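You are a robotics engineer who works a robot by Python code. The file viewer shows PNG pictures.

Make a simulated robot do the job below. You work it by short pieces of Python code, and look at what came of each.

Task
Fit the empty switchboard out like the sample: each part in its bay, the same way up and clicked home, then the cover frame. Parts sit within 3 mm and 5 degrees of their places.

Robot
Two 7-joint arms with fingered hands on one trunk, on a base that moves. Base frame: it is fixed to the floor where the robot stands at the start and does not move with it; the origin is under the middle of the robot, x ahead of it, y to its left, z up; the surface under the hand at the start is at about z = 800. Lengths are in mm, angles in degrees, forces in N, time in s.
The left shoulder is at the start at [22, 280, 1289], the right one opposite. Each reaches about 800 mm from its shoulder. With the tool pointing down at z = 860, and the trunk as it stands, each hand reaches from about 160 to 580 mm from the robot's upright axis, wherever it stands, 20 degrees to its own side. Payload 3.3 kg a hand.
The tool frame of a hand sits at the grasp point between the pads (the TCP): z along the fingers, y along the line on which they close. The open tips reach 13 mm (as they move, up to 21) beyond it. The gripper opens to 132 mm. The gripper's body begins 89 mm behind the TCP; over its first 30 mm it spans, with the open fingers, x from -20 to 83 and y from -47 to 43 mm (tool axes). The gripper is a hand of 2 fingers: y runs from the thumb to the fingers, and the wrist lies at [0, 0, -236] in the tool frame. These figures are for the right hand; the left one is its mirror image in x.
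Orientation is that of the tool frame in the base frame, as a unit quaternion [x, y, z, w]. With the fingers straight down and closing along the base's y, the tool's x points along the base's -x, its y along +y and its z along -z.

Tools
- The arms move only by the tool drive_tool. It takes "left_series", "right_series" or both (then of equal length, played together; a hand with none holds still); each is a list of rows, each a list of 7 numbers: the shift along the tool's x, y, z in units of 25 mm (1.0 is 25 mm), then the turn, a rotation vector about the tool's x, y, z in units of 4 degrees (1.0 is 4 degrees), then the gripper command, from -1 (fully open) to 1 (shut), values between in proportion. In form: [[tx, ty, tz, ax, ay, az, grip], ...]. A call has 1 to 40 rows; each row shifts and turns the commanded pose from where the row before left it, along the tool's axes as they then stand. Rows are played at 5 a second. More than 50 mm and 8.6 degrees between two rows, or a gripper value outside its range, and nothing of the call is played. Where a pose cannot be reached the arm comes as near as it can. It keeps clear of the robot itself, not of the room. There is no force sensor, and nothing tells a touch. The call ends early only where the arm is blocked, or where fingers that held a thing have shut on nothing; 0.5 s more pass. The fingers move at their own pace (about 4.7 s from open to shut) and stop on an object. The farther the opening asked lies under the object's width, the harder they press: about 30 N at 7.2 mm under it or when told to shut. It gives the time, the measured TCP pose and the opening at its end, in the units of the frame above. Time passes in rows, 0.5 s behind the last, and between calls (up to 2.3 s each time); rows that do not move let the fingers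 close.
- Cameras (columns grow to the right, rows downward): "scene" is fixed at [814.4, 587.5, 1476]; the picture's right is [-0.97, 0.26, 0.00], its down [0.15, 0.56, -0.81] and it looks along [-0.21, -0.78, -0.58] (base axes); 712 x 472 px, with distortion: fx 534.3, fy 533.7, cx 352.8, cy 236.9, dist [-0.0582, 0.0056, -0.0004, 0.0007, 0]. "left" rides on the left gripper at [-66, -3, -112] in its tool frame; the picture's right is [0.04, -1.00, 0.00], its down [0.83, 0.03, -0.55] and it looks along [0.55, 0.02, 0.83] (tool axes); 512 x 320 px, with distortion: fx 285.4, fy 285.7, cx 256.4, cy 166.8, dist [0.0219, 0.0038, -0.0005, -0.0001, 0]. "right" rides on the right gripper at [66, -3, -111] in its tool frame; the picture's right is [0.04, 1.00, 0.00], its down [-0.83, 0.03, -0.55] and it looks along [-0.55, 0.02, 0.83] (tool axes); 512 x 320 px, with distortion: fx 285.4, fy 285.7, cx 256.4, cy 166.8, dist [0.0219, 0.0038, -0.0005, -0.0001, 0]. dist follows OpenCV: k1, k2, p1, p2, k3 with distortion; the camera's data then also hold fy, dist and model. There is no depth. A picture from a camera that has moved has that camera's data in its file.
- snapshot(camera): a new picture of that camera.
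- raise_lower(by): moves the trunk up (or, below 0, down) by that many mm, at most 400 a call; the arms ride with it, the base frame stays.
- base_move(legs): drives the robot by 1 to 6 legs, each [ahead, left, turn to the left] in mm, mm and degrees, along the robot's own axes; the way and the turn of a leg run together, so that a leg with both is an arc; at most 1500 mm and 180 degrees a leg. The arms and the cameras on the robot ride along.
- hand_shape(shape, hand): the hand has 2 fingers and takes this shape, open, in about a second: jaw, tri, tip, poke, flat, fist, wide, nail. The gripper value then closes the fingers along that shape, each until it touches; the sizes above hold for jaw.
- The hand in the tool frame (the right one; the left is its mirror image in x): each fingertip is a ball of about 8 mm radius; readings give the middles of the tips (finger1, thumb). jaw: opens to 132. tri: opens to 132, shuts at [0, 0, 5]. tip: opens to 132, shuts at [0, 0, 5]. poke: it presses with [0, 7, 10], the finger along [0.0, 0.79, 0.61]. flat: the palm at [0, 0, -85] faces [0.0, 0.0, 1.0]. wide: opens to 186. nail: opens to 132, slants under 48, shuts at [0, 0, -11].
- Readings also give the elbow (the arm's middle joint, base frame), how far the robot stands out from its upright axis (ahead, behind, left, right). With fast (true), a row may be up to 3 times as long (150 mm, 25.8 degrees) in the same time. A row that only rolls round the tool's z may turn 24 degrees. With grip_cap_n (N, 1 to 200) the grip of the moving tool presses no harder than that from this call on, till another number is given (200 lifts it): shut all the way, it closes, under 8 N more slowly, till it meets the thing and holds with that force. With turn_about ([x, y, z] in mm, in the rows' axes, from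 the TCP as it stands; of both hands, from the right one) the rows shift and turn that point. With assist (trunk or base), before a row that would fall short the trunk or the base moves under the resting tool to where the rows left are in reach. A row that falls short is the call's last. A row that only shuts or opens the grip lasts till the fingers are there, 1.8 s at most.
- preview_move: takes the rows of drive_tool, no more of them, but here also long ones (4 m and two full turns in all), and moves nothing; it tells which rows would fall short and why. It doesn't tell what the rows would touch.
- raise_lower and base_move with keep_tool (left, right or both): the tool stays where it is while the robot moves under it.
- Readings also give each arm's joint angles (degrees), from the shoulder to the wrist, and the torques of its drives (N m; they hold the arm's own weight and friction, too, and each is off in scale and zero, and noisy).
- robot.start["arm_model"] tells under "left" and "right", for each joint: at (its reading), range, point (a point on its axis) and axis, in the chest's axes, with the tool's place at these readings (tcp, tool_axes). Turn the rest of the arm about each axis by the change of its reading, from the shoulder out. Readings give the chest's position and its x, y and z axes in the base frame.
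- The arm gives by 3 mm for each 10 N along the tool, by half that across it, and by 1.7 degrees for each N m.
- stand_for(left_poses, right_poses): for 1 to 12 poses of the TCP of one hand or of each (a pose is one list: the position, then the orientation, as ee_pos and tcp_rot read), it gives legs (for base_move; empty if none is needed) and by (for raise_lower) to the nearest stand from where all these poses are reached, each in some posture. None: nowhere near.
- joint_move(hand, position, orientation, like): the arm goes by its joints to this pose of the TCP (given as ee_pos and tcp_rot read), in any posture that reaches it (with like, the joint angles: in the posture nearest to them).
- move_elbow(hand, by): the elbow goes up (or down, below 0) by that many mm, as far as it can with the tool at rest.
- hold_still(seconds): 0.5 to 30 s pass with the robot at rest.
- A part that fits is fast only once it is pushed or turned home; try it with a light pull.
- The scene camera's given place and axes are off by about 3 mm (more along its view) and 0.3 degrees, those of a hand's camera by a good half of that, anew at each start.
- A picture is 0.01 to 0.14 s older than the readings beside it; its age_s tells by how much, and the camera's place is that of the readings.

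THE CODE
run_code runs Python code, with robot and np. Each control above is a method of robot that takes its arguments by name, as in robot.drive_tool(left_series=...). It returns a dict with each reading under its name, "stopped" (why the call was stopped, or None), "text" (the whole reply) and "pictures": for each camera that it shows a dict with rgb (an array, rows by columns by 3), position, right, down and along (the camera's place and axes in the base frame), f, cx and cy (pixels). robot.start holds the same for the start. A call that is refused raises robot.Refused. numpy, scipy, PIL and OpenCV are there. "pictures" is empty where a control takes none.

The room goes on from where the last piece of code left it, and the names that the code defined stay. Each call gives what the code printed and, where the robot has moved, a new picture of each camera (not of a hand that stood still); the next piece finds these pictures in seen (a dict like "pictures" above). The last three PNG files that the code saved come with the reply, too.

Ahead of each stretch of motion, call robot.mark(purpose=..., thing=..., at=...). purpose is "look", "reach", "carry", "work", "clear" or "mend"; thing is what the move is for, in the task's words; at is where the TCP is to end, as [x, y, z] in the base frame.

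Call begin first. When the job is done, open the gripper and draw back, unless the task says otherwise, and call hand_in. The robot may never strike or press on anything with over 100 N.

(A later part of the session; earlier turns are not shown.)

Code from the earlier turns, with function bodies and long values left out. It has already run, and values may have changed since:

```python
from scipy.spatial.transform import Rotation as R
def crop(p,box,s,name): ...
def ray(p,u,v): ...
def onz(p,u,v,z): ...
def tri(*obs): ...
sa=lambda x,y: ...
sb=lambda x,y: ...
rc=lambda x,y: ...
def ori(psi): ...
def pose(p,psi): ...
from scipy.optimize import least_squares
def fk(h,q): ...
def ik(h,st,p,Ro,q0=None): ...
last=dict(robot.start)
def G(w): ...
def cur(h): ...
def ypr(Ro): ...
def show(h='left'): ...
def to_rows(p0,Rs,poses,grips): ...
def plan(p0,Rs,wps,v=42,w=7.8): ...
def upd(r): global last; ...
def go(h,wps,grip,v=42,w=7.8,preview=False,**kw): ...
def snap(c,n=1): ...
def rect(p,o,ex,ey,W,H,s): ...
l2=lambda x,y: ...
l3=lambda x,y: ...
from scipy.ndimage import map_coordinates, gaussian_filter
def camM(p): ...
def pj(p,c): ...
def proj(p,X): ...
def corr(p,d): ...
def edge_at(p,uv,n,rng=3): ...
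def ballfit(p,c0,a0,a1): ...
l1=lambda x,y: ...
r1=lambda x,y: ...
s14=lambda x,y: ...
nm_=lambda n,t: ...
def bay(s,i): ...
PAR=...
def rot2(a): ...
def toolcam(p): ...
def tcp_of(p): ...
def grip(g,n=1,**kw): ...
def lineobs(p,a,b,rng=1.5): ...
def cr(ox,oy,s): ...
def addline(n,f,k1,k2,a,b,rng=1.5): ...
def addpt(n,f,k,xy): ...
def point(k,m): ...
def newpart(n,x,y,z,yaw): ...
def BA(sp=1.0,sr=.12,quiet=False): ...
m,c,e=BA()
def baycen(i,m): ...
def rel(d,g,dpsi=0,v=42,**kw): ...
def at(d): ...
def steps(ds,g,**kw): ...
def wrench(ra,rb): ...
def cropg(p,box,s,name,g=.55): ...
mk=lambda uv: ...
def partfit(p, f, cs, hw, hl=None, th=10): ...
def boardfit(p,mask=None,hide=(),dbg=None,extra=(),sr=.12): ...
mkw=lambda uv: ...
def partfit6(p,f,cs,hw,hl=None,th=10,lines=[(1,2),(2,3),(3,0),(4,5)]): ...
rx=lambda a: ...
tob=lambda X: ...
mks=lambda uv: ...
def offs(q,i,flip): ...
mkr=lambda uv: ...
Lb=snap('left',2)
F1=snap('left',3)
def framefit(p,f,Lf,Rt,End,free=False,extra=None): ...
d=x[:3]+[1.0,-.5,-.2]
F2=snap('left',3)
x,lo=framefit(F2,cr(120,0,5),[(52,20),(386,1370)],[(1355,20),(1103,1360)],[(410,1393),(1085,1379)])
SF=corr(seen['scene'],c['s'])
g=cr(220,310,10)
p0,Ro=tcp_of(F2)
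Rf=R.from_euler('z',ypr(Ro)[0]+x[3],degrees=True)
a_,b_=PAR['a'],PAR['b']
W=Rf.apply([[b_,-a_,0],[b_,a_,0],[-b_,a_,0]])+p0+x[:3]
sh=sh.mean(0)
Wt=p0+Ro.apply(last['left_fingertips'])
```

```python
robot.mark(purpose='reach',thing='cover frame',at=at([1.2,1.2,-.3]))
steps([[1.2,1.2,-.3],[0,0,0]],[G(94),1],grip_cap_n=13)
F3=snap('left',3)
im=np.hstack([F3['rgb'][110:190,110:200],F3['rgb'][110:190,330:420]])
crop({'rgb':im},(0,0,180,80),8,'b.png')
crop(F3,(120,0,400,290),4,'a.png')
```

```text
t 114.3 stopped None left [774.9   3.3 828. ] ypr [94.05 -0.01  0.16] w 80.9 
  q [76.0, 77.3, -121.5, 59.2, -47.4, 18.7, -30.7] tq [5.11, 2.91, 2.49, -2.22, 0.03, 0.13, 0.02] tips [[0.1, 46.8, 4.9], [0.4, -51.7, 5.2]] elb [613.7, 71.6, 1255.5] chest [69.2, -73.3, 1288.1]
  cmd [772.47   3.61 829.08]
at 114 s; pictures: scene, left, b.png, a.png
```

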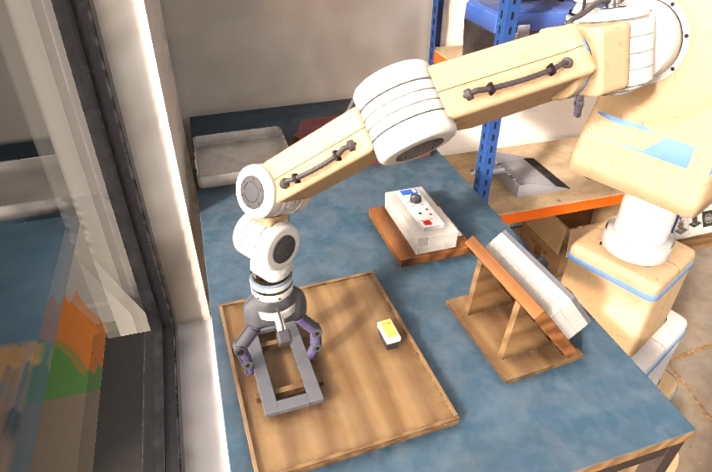

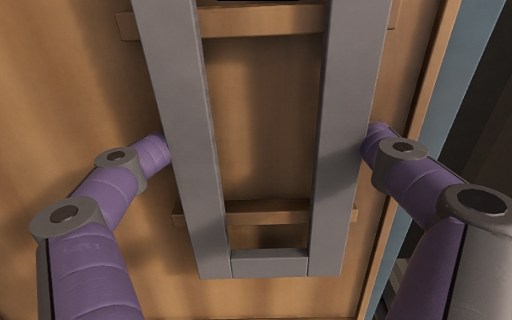

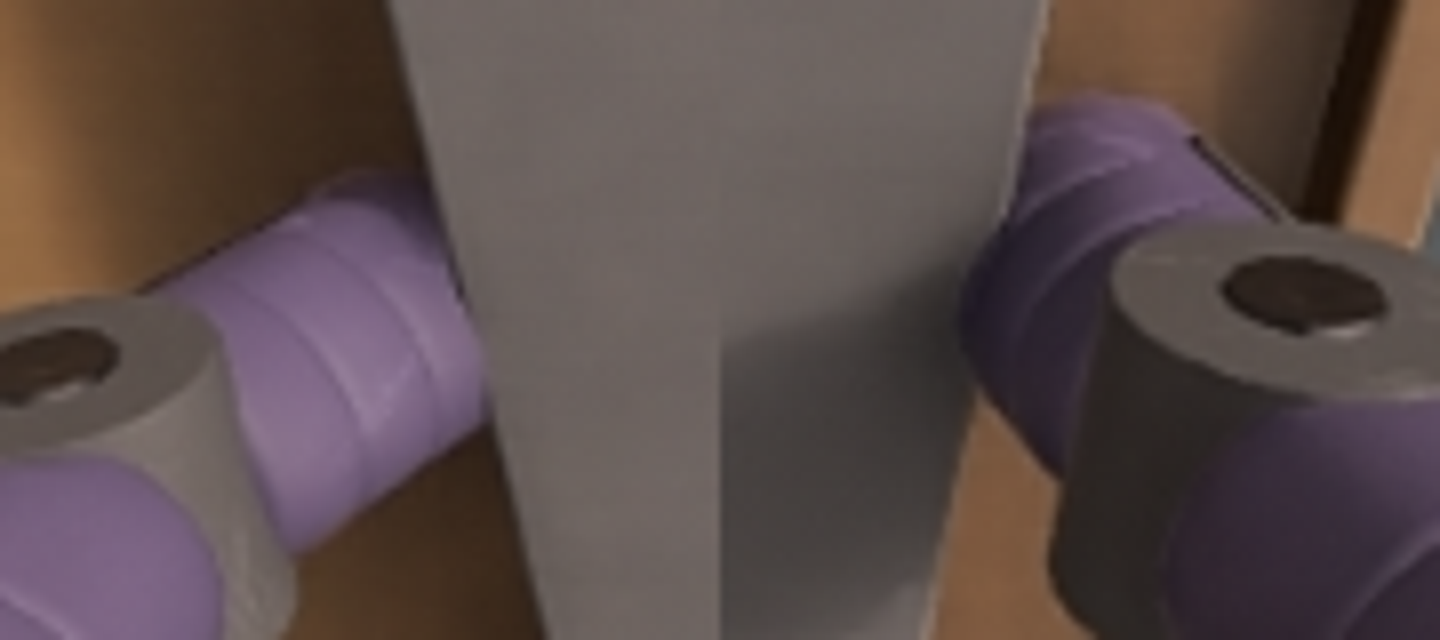

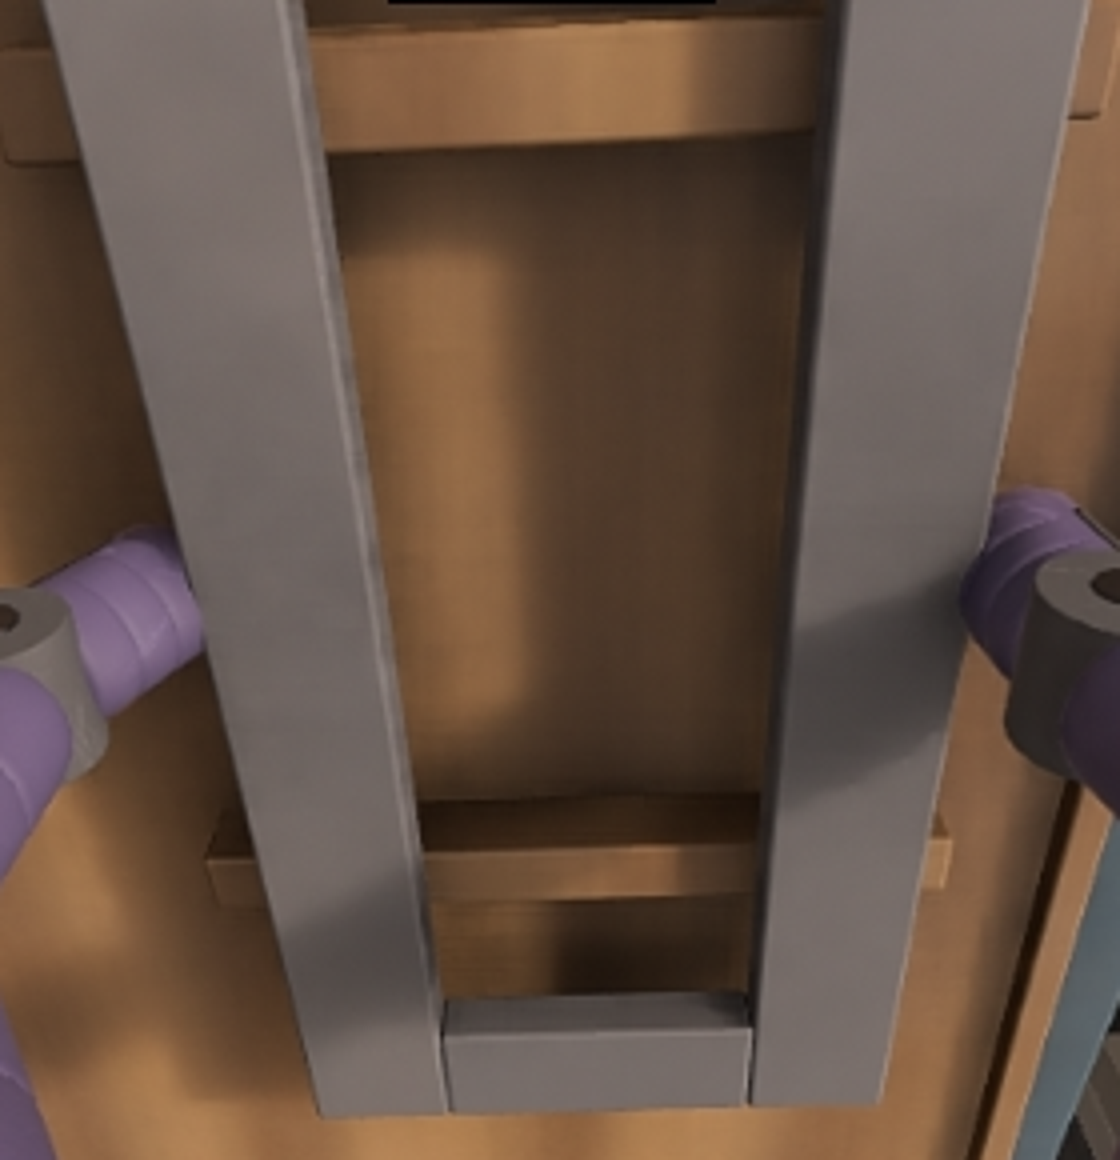

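```python
FL=([(48,15),(313,1095)],[(1084,15),(884,1090)],[(330,1118),(870,1105)]);ff=cr(120,0,4)
x,lo=framefit(F3,ff,*FL)
robot.mark(purpose='carry',thing='cover frame',at=[428,-302.5,896])
steps([[0,0,4],[0,0,6]],1)
F4=snap('left',3)
crop(F4,(120,0,400,290),4,'a.png')
x,lo=framefit(F4,ff,*FL,free=True)
```

```text
frame rel. TCP [ 1.8   0.77 -0.28  0.24  0.08  0.09] res [-0.07  0.14  0.04 -0.07 -0.18  0.18]
t 114.9 stopped None left [772.5   4.  837.3] ypr [94.13  0.07  0.25] w 80.5 
  q [78.5, 78.9, -120.8, 61.1, -50.2, 17.1, -31.8] tq [5.33, 2.48, 2.75, -2.39, -0.04, 0.11, -0.02] tips [[0.1, 46.8, 4.9], [0.3, -51.2, 4.9]] elb [613.2, 77.3, 1257.1] chest [69.2, -73.2, 1288.2]
  cmd [772.47   3.61 839.08]
frame rel. TCP [ 1.65  0.87 -0.31  0.26  0.31  0.22] res [-0.    0.   -0.    0.   -0.02  0.02]
at 115 s; pictures: scene, left, a.png
```

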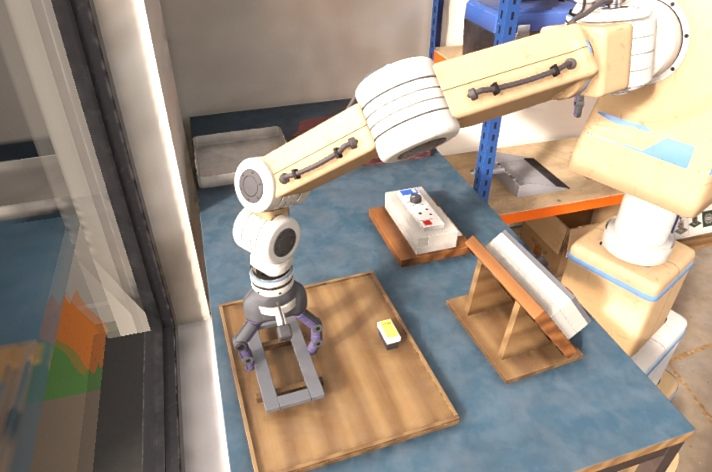

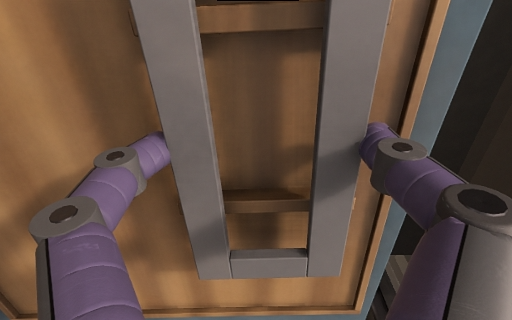

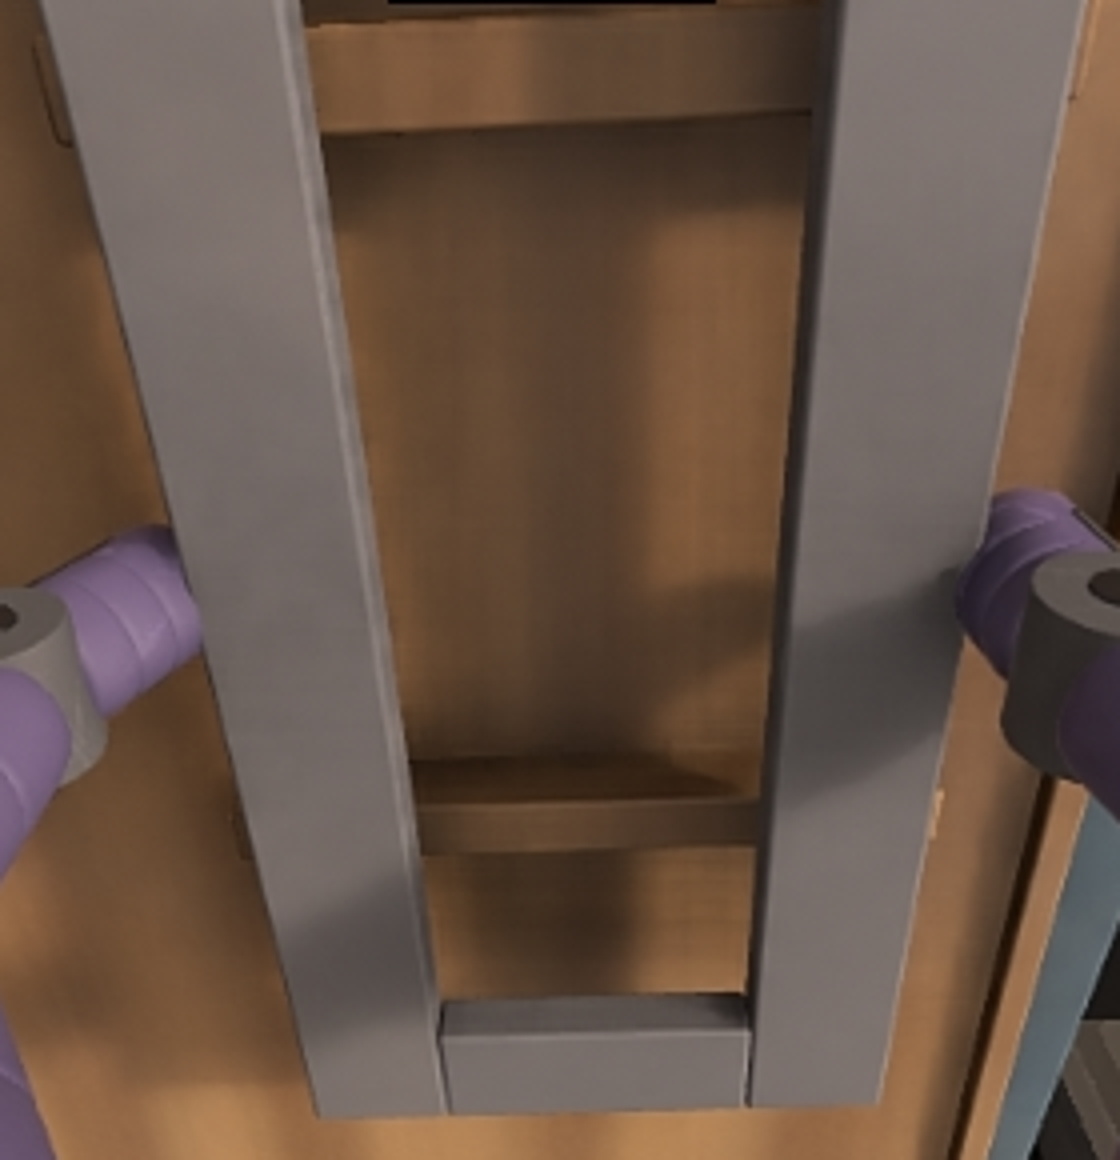

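```python
wp=[([765,-12,885],94),([610,-238,914],92.5),([448,-301,912],91.8),([426.5,-303,902],91.7),([426.5,-303,887],91.7)]
robot.mark(purpose='carry',thing='cover frame',at=[426.5,-303,887])
go('left',wp,1,v=32)
ref=last
F5=snap('left',3)
crop(F5,(120,0,400,290),4,'a.png')
crop(snap('scene',4),(375,170,475,265),11,'b.png')
cropg(snap('right',4),(262,220,412,320),9,'c.png',.8)
x,lo=framefit(F5,ff,*FL,free=True)
```

```text
t 119.3 stopped None left [ 428.4 -303.1  887.8] ypr [91.78 -0.16 -0.  ] w 80.5 
  q [87.8, 30.1, -109.4, 101.2, -70.1, -6.2, 47.2] tq [12.6, 0.36, 4.41, 0.35, 0.06, -0.04, -0.01] tips [[0.1, 46.8, 4.9], [0.3, -51.2, 4.9]] elb [549.6, -156.8, 1267.0] chest [66.7, -76.1, 1287.4]
frame rel. TCP [ 1.64  1.45 -0.24  0.18  0.18  0.15] res [-0.    0.   -0.    0.   -0.01  0.01]
at 119 s; pictures: scene, left, a.png, b.png, c.png
```

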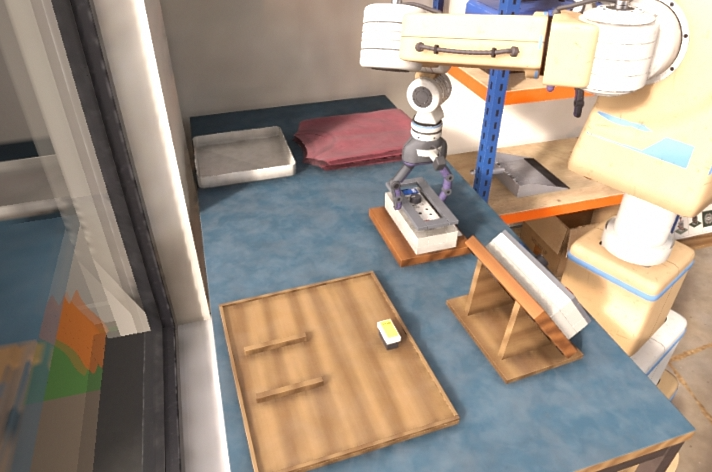

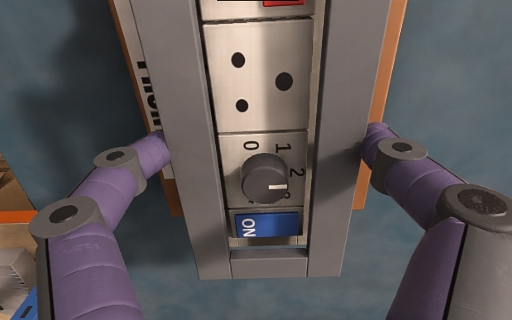

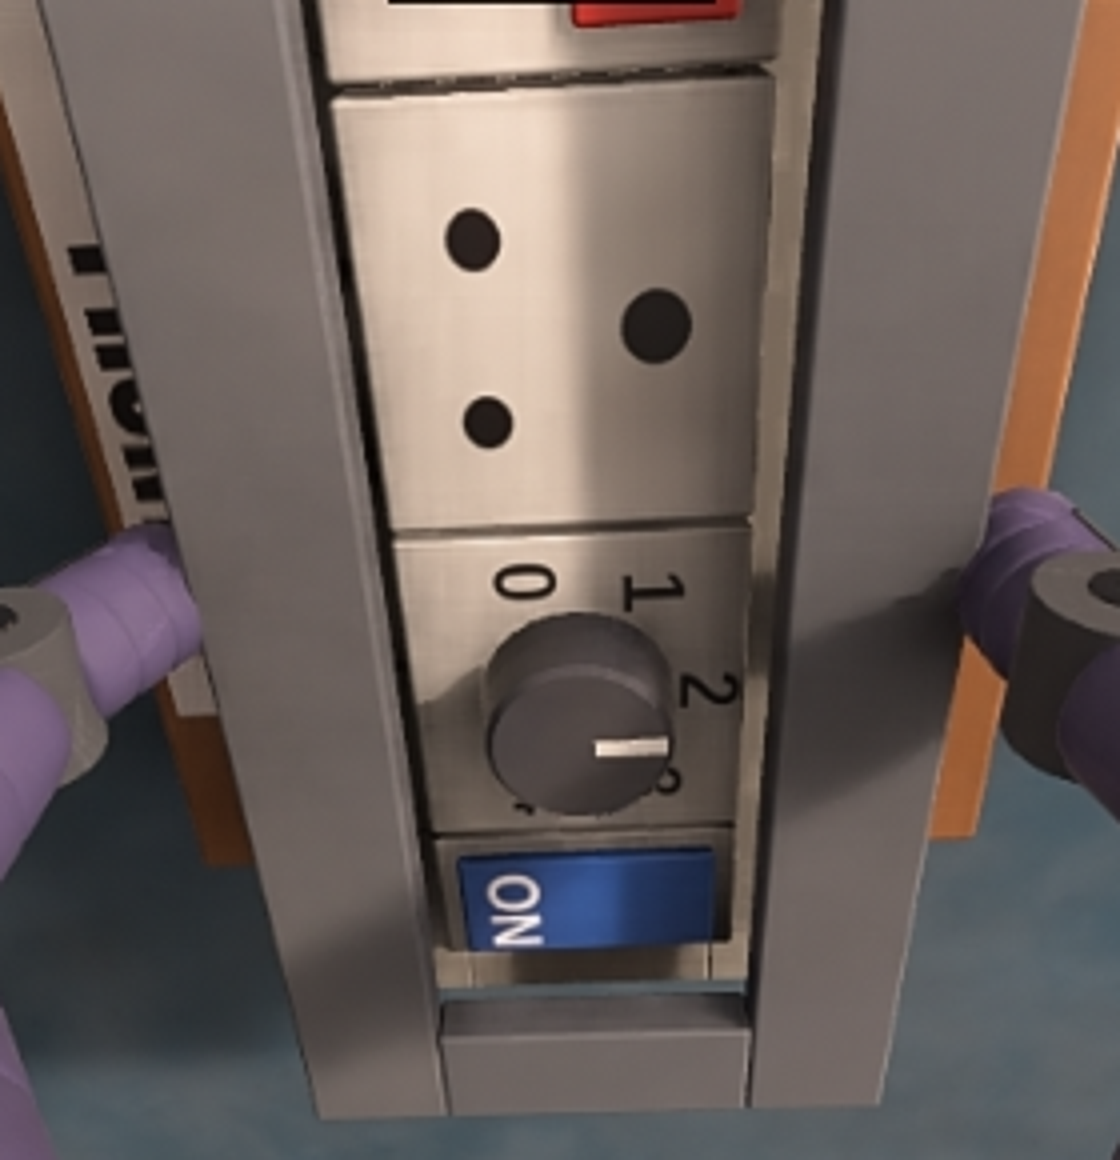

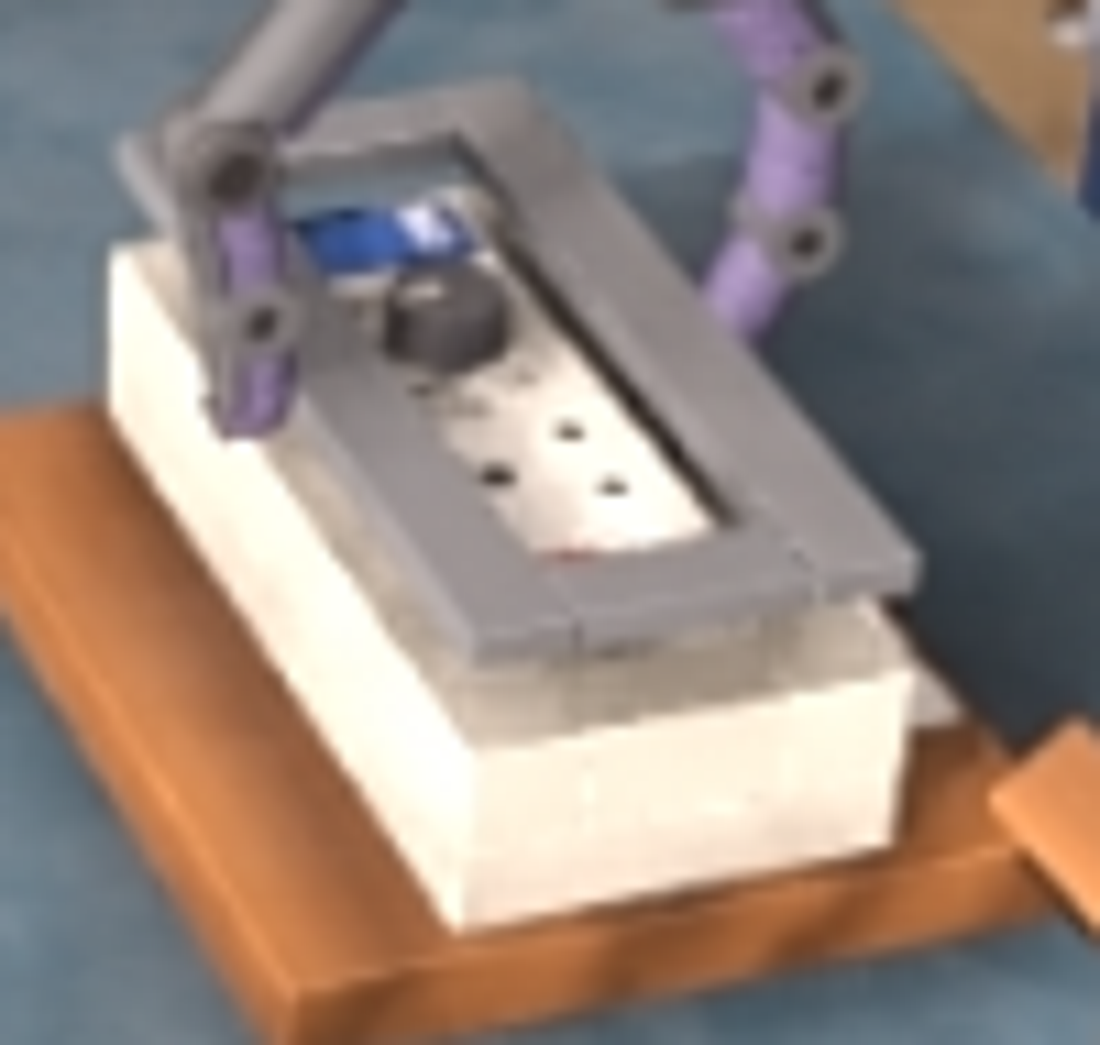

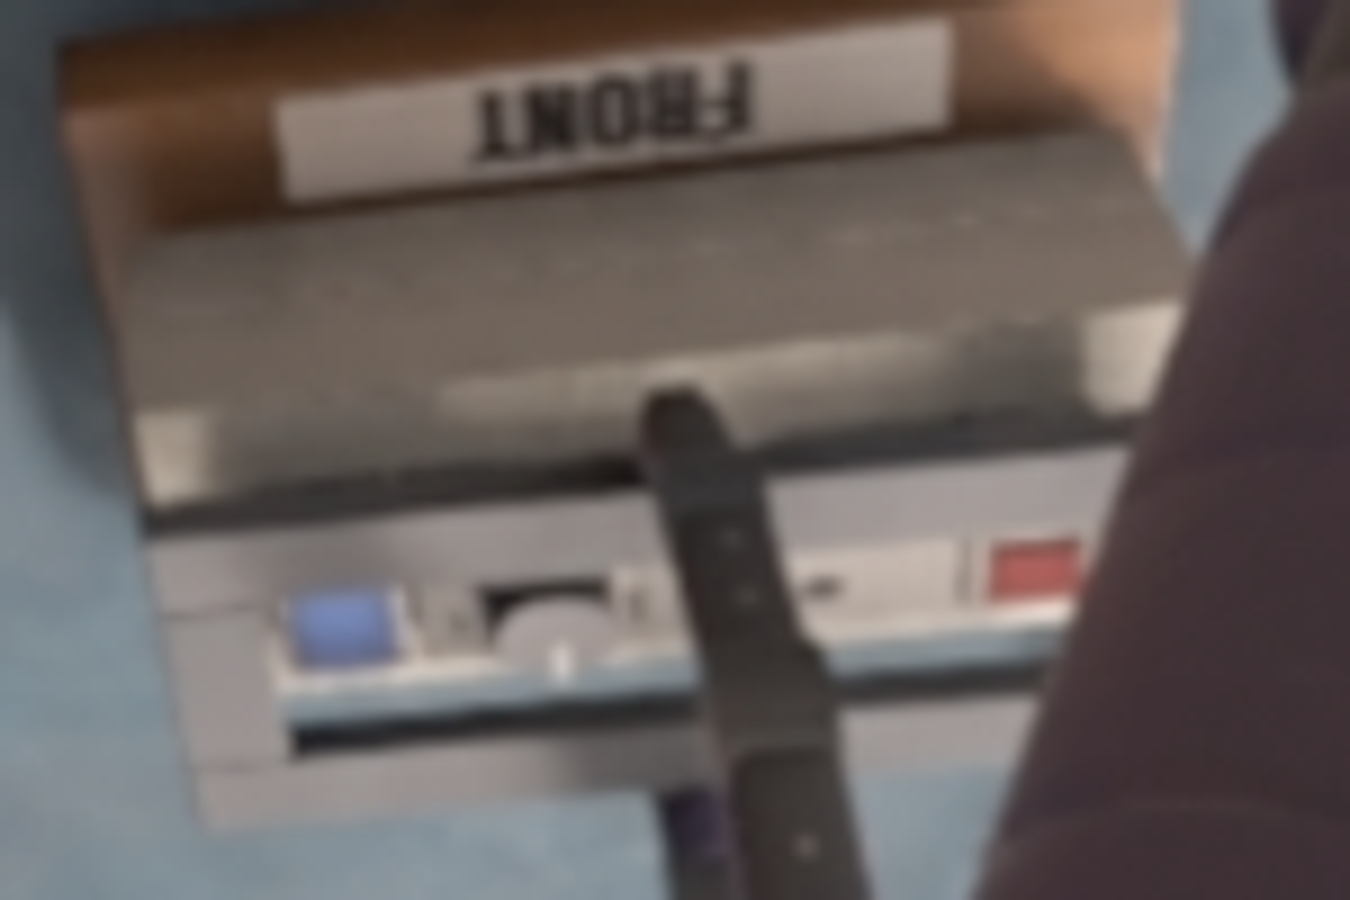

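```python
frb=lambda u,v,z:np.r_[rot2(PAR['yaw'])@[u,v]+[PAR['cx'],PAR['cy']],PAR['z']+z]
def blob(p,u,v,r=13):
    g=p['rgb'].astype(float).mean(2)
    for _ in range(3):
        yy,xx=np.mgrid[int(v)-r:int(v)+r+1,int(u)-r:int(u)+r+1];s=g[yy,xx];m=(xx-u)**2+(yy-v)**2<r*r
        lo_=s[m].min();hi=np.percentile(s[m],75);w=np.clip((lo_+.6*(hi-lo_)-s)/(.3*(hi-lo_)),0,1)*m
        u,v=(w*xx).sum()/w.sum(),(w*yy).sum()/w.sum()
    return u,v
qb=boardfit(Lb,mkr,hide=(0,1,2,3),sr=.3)
H=[onz(qb,*blob(Lb,*a,r=10),PAR['z']+10.94) for a in [(244,189),(282,203),(246,218)]];print([tob(h) for h in H])
def capfit(p,f,pts):
    X=[frb(u,v,10.94) for (u,v),_ in pts]+H;q0=corr(p,c['l'])
    uv=[f(*xy) for _,xy in pts]+[blob(p,*a) for a in proj(q0,H)]
    s=least_squares(lambda x:np.r_[(proj(corr(p,c['l']+x),X)-uv).ravel()/.35,x/[2,2,2,.15,.15,.2]],np.zeros(6))
    q=corr(p,c['l']+s.x);print('capfit',s.x,'cost',round(s.cost,1),tcp_of(q)[0],ypr(tcp_of(q)[1]));return q
cl=22.05
qq=capfit(F5,ff,[((-cl,48.88),(330,92)),((cl,48.88),(776,67)),((-cl,0),(392,534)),((cl,0),(751,522)),((-cl,-48.88),(432,836)),((cl,-48.88),(735,825)),((-cl,-72.6),(447,952)),((cl,-72.6),(729,941))])
x,lo=framefit(qq,ff,*FL,free=True);print('frame top centre',tob(tcp_of(qq)[0]+x[:3]),'yaw',ypr(tcp_of(qq)[1])[0]+x[3]-90)
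x,lo=framefit(qq,ff,*FL);print('frame top centre',tob(tcp_of(qq)[0]+x[:3]),'yaw',ypr(tcp_of(qq)[1])[0]+x[3]-90)
RF=corr(snap('right'),c['r']);g=cr(262,220,9)
print('box corner',tob(onz(RF,*g(131,412),PAR['z'])),'frame corners',tob(onz(RF,*g(143,541),PAR['z']+25)),tob(onz(RF,*g(204,830),PAR['z']+25)))
```

```text
boardfit n 290 med 0.13 d [ 2.52  0.37  0.65 -0.22 -0.3   0.69] tcp [ 429.6  -240.77  877.25] [91.21  0.13 -0.13]
[array([-9.08, 34.78, 10.94]), array([10.09, 24.87, 10.94]), array([-9.15, 14.72, 10.94])]
capfit [ 0.61  0.69 -1.05 -0.09 -0.2   0.65] cost 29.6 [ 429.83 -301.84  888.66] [91.04 -0.21  0.  ]
frame rel. TCP [ 1.66  1.43 -0.24  0.18  0.19 -0.02] res [ 0. -0.  0. -0.  0. -0.]
frame top centre [ 1.02 -0.27 25.84] yaw 1.2169622063348413
frame rel. TCP [ 1.67  1.15 -0.27  0.18  0.09 -0.01] res [-0.06  0.12  0.07 -0.12  0.02 -0.02]
frame top centre [ 1.02 -0.55 25.8 ] yaw 1.2174817988187954
box corner [-41.94 -94.42   0.  ] frame corners [-40.48 -93.99  25.  ] [ 47.81 -92.94  25.  ]
at 119 s; pictures: none, as the robot has not moved
```

```python
robot.mark(purpose='carry',thing='cover frame',at=at([-1,.2,-16]))
rel([-1.0,.2,-6.5],1,.2)
F6=snap('left',3)
# track the camera against the caps by image alignment with the previous picture
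def captrack(p,pref,qref):
    us,vs=np.meshgrid(np.linspace(-19.5,19.5,60),np.r_[np.linspace(-10,54,110),np.linspace(-52,-46.5,10)])
    X=np.array([frb(u,v,10.94) for u,v in zip(us.ravel(),vs.ravel())])
    def hp(p,s):
        g=np.log(p['rgb'].astype(float).mean(2)+20);return gaussian_filter(g,s)-gaussian_filter(g,s*3)
    d=np.zeros(6)
    for s_ in (3,1.5,.8):
        A=hp(pref,s_);B=hp(p,s_);t=map_coordinates(A,proj(qref,X).T[::-1],order=1,mode='nearest')
        d=least_squares(lambda x:np.r_[(map_coordinates(B,proj(corr(p,c['l']+x),X).T[::-1],order=1,mode='nearest')-t)*5,x[:3]/3,(x[3:]-[-.09,-.2,.65])/.15],d,diff_step=None).x
    q=corr(p,c['l']+d);print('track',d,tcp_of(q)[0],ypr(tcp_of(q)[1]));return q
q5=qq;qq=captrack(F6,F5,q5)
x,lo=framefit(qq,ff,*FL,free=True);print('frame top centre',tob(tcp_of(qq)[0]+x[:3]),'yaw',ypr(tcp_of(qq)[1])[0]+x[3]-90)
crop(F6,(120,0,400,290),4,'a.png')
```

```text
t 120.6 stopped None left [ 427.8 -303.   879.3] ypr [91.78  0.    0.  ] w 80.5 
  q [86.8, 29.8, -109.7, 100.4, -69.2, -7.1, 46.5] tq [12.53, 0.7, 4.41, 0.18, -0.11, 0.01, 0.04] tips [[0.1, 46.8, 4.9], [0.3, -51.2, 4.9]] elb [553.4, -160.4, 1257.3] chest [66.5, -76.0, 1287.4]
track [ 0.6   1.91 -0.45  0.12 -0.33  0.65] [ 429.03 -301.89  880.97] [90.97 -0.27  0.11]
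frame rel. TCP [ 1.62  1.4  -0.15  0.18  0.06  0.03] res [-0.  0. -0.  0. -0.  0.]
frame top centre [ 0.18 -0.32 18.24] yaw 1.148674263660041
at 121 s; pictures: scene, left, a.png
```

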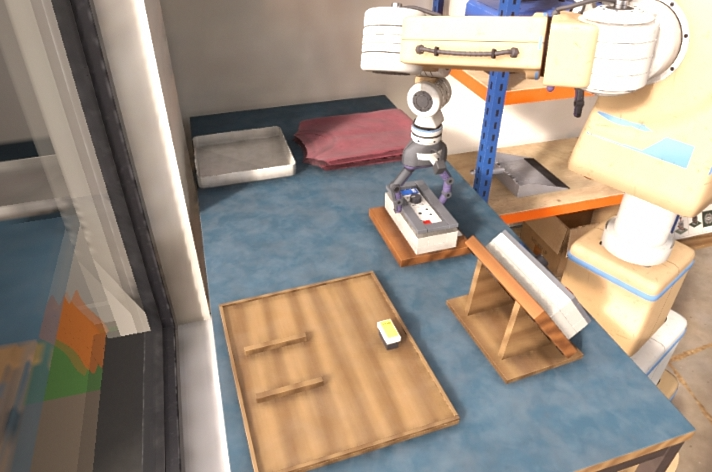

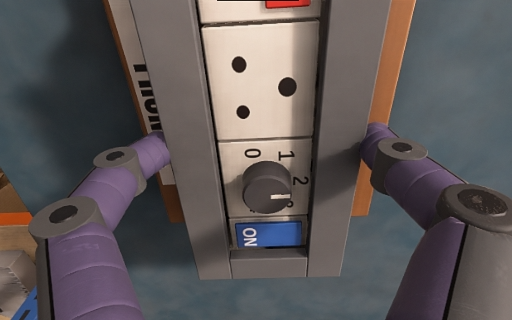

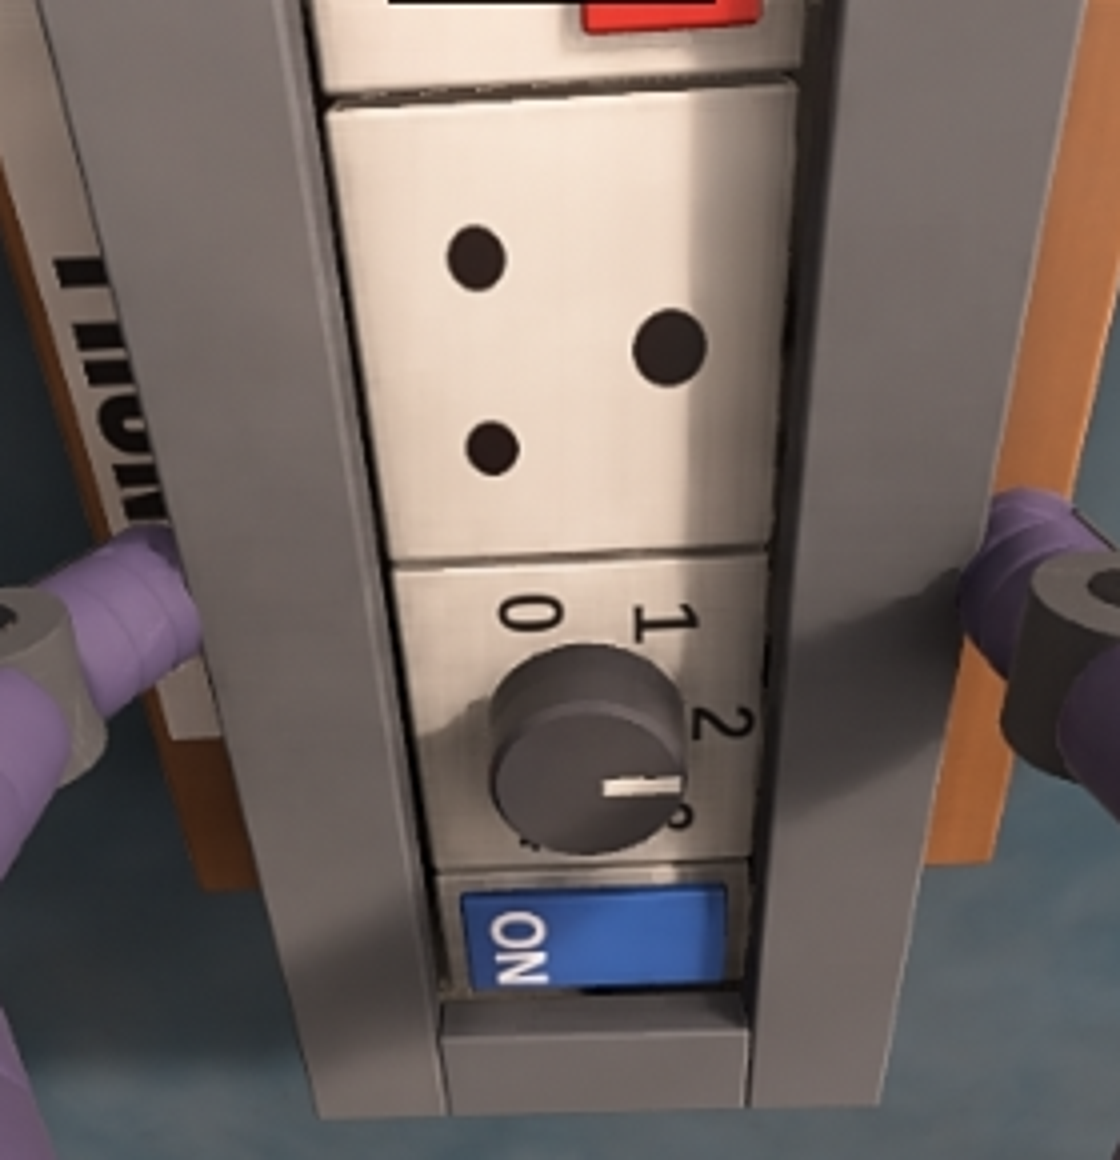

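```python
rel([-.1,.2,-7.5],1,.2,v=3.5)
F7=snap('left',3);qq=captrack(F7,F5,q5);print('ext force',wrench(ref,last))
x,lo=framefit(qq,ff,*FL,free=True);print('frame top centre',tob(tcp_of(qq)[0]+x[:3]),'yaw',ypr(tcp_of(qq)[1])[0]+x[3]-90)
crop(F7,(120,0,400,290),4,'a.png')
crop(snap('scene',4),(375,170,475,265),11,'b.png')
```

```text
t 121.6 stopped None left [ 427.6 -301.7  873.1] ypr [91.78  0.08  0.08] w 80.2 
  q [85.9, 29.6, -110.0, 99.7, -68.6, -7.7, 46.2] tq [12.23, -0.65, 4.62, 0.05, 0.21, 0.13, -0.01] tips [[0.1, 46.8, 4.9], [0.3, -51.2, 4.9]] elb [547.4, -160.8, 1257.5] chest [66.6, -76.0, 1287.4]
track [ 0.66  1.52 -2.03  0.14 -0.22  0.64] [ 428.72 -301.04  874.24] [91.07 -0.29  0.06]
ext force [0.72 0.14 0.56]
frame rel. TCP [ 1.63  1.44 -0.2   0.37  0.63 -0.19] res [ 0.   -0.    0.   -0.    0.02 -0.02]
frame top centre [-0.1   0.57 11.46] yaw 1.4483040542841508
at 122 s; pictures: scene, left, a.png, b.png
```

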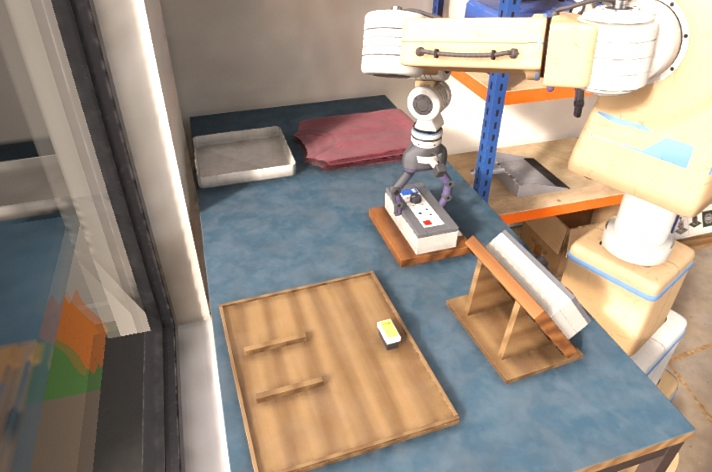

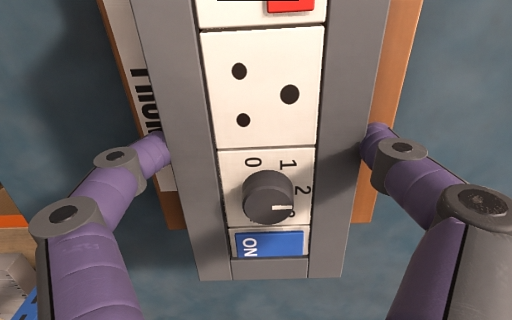

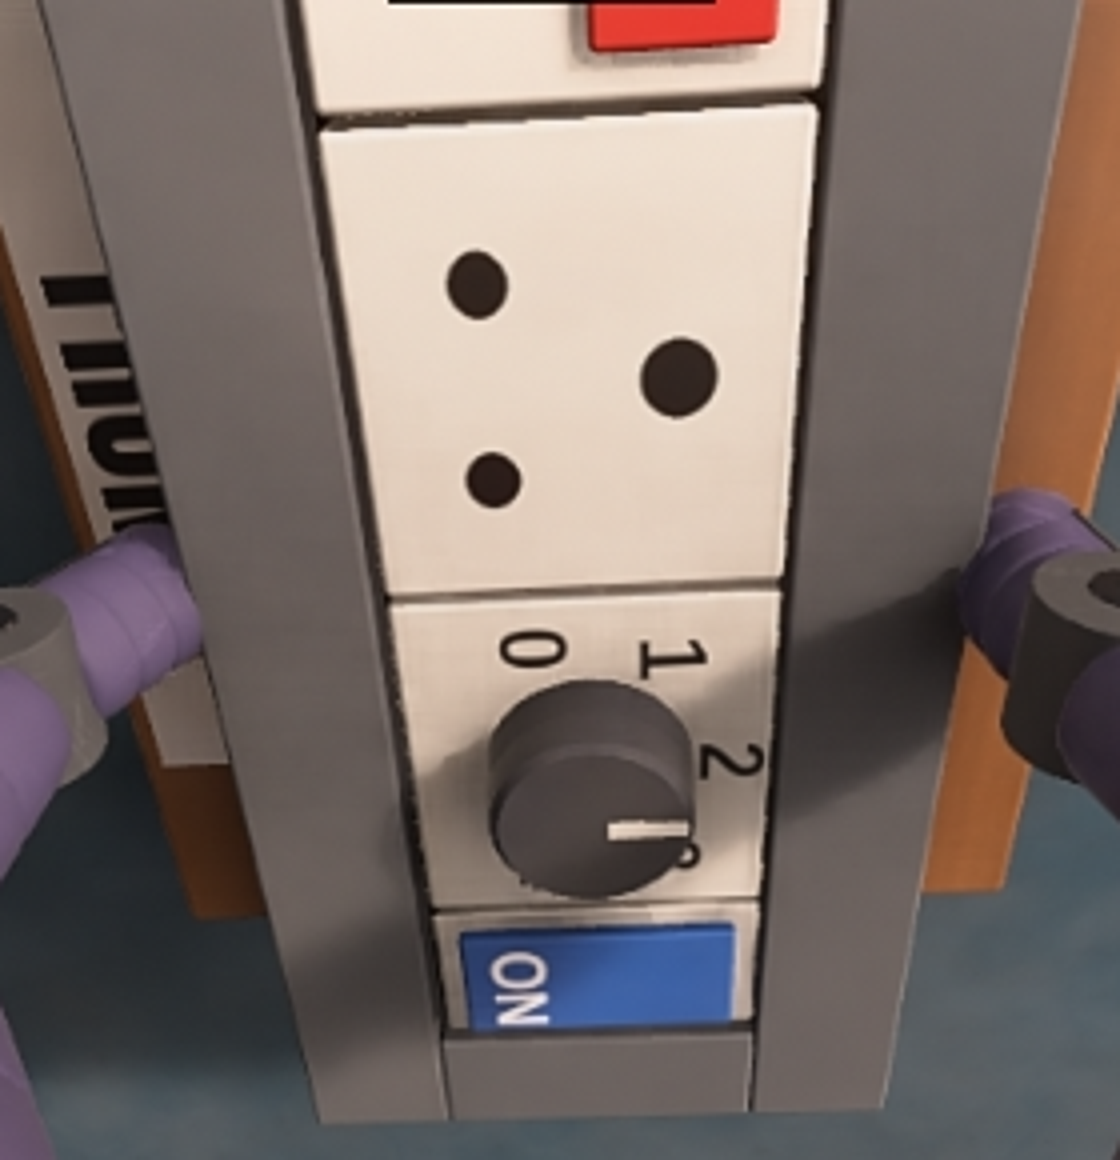

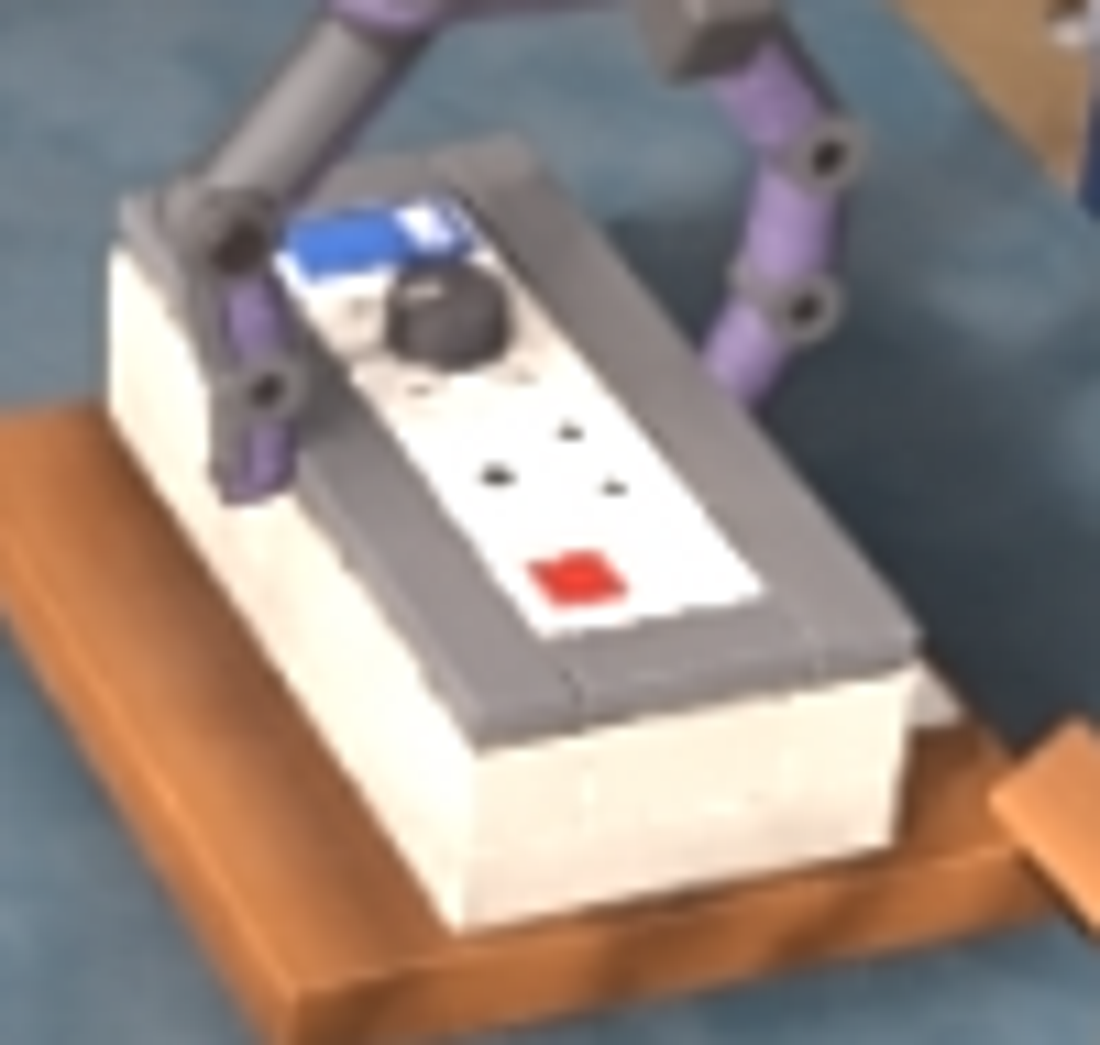

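```python
steps([[0,-.4,-1.5],[0,0,0]],[1,G(95)])
robot.mark(purpose='work',thing='cover frame',at=[428,-301.5,881])
steps([[0,0,8.5],[1,.8,9],[0,0,0]],[G(95),G(95),G(51)])
F8=snap('left',2);q8=captrack(F8,F5,q5);S8_=snap('scene',4);R8_=snap('right',4)
steps([[0,0,-5],[0,0,-5],[0,.3,-5.5],[0,.3,-5.5]],G(51))
F9=snap('left',2);q9=captrack(F9,F5,q5);print('ext force',wrench(ref,last));S9_=snap('scene',4);R9_=snap('right',4)
im=np.hstack([p['rgb'][0:290,120:400] for p in (F8,F9)]);crop({'rgb':im},(0,0,560,290),3,'a.png')
im=np.hstack([p['rgb'][178:260,380:465] for p in (S8_,S9_)]);crop({'rgb':im},(0,0,170,82),9,'b.png')
im=np.vstack([p['rgb'][240:310,268:400] for p in (R8_,R9_)]);cropg({'rgb':im},(0,0,132,140),8,'c.png',.8)
```

```text
t 123.0 stopped None left [ 427.7 -302.6  871.7] ypr [91.94  0.08  0.08] w 95.6 
  q [85.7, 29.5, -110.1, 99.4, -68.3, -7.8, 45.9] tq [12.62, 0.03, 4.18, -0.01, -0.01, 0.04, 0.01] tips [[0.4, 56.2, 4.7], [0.0, -56.5, 5.4]] elb [548.4, -160.3, 1255.9] chest [66.5, -76.0, 1287.4]
  cmd [ 425.4 -303.   871.5]
t 125.4 stopped None left [ 428.5 -301.8  887.4] ypr [92.27  0.08  0.08] w 47.7 
  q [87.7, 30.7, -108.8, 102.0, -70.4, -6.5, 47.7] tq [12.45, 0.09, 4.35, 0.11, -0.05, 0.02, 0.02] tips [[-0.5, 29.2, 4.6], [0.2, -32.7, 4.2]] elb [550.5, -155.5, 1264.9] chest [66.5, -76.0, 1287.4]
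  cmd [ 426.4 -302.2  889. ]
track [ 0.39  1.38 -1.34  0.   -0.23  0.68] [ 429.8  -300.12  890.07] [91.36 -0.12  0.1 ]
t 126.7 stopped None left [ 426.8 -301.6  881.8] ypr [92.19  0.01 -0.32] w 53.6 
  q [86.6, 29.6, -109.1, 99.8, -70.1, -7.1, 46.8] tq [1.98, -1.28, -0.71, -1.96, 2.19, -1.37, 0.03] tips [[-0.3, 32.1, 3.5], [-0.1, -34.6, 3.9]] elb [547.9, -160.6, 1261.9] chest [63.1, -72.7, 1287.5]
  cmd [ 426.4 -301.6  868. ]
track [ 0.66  0.27 -2.31  0.14 -0.28  0.63] [ 428.13 -300.66  884.33] [91.34 -0.16 -0.53]
ext force [ 0.56  9.21 39.79]
at 127 s; pictures: scene, left, a.png, b.png, c.png
```

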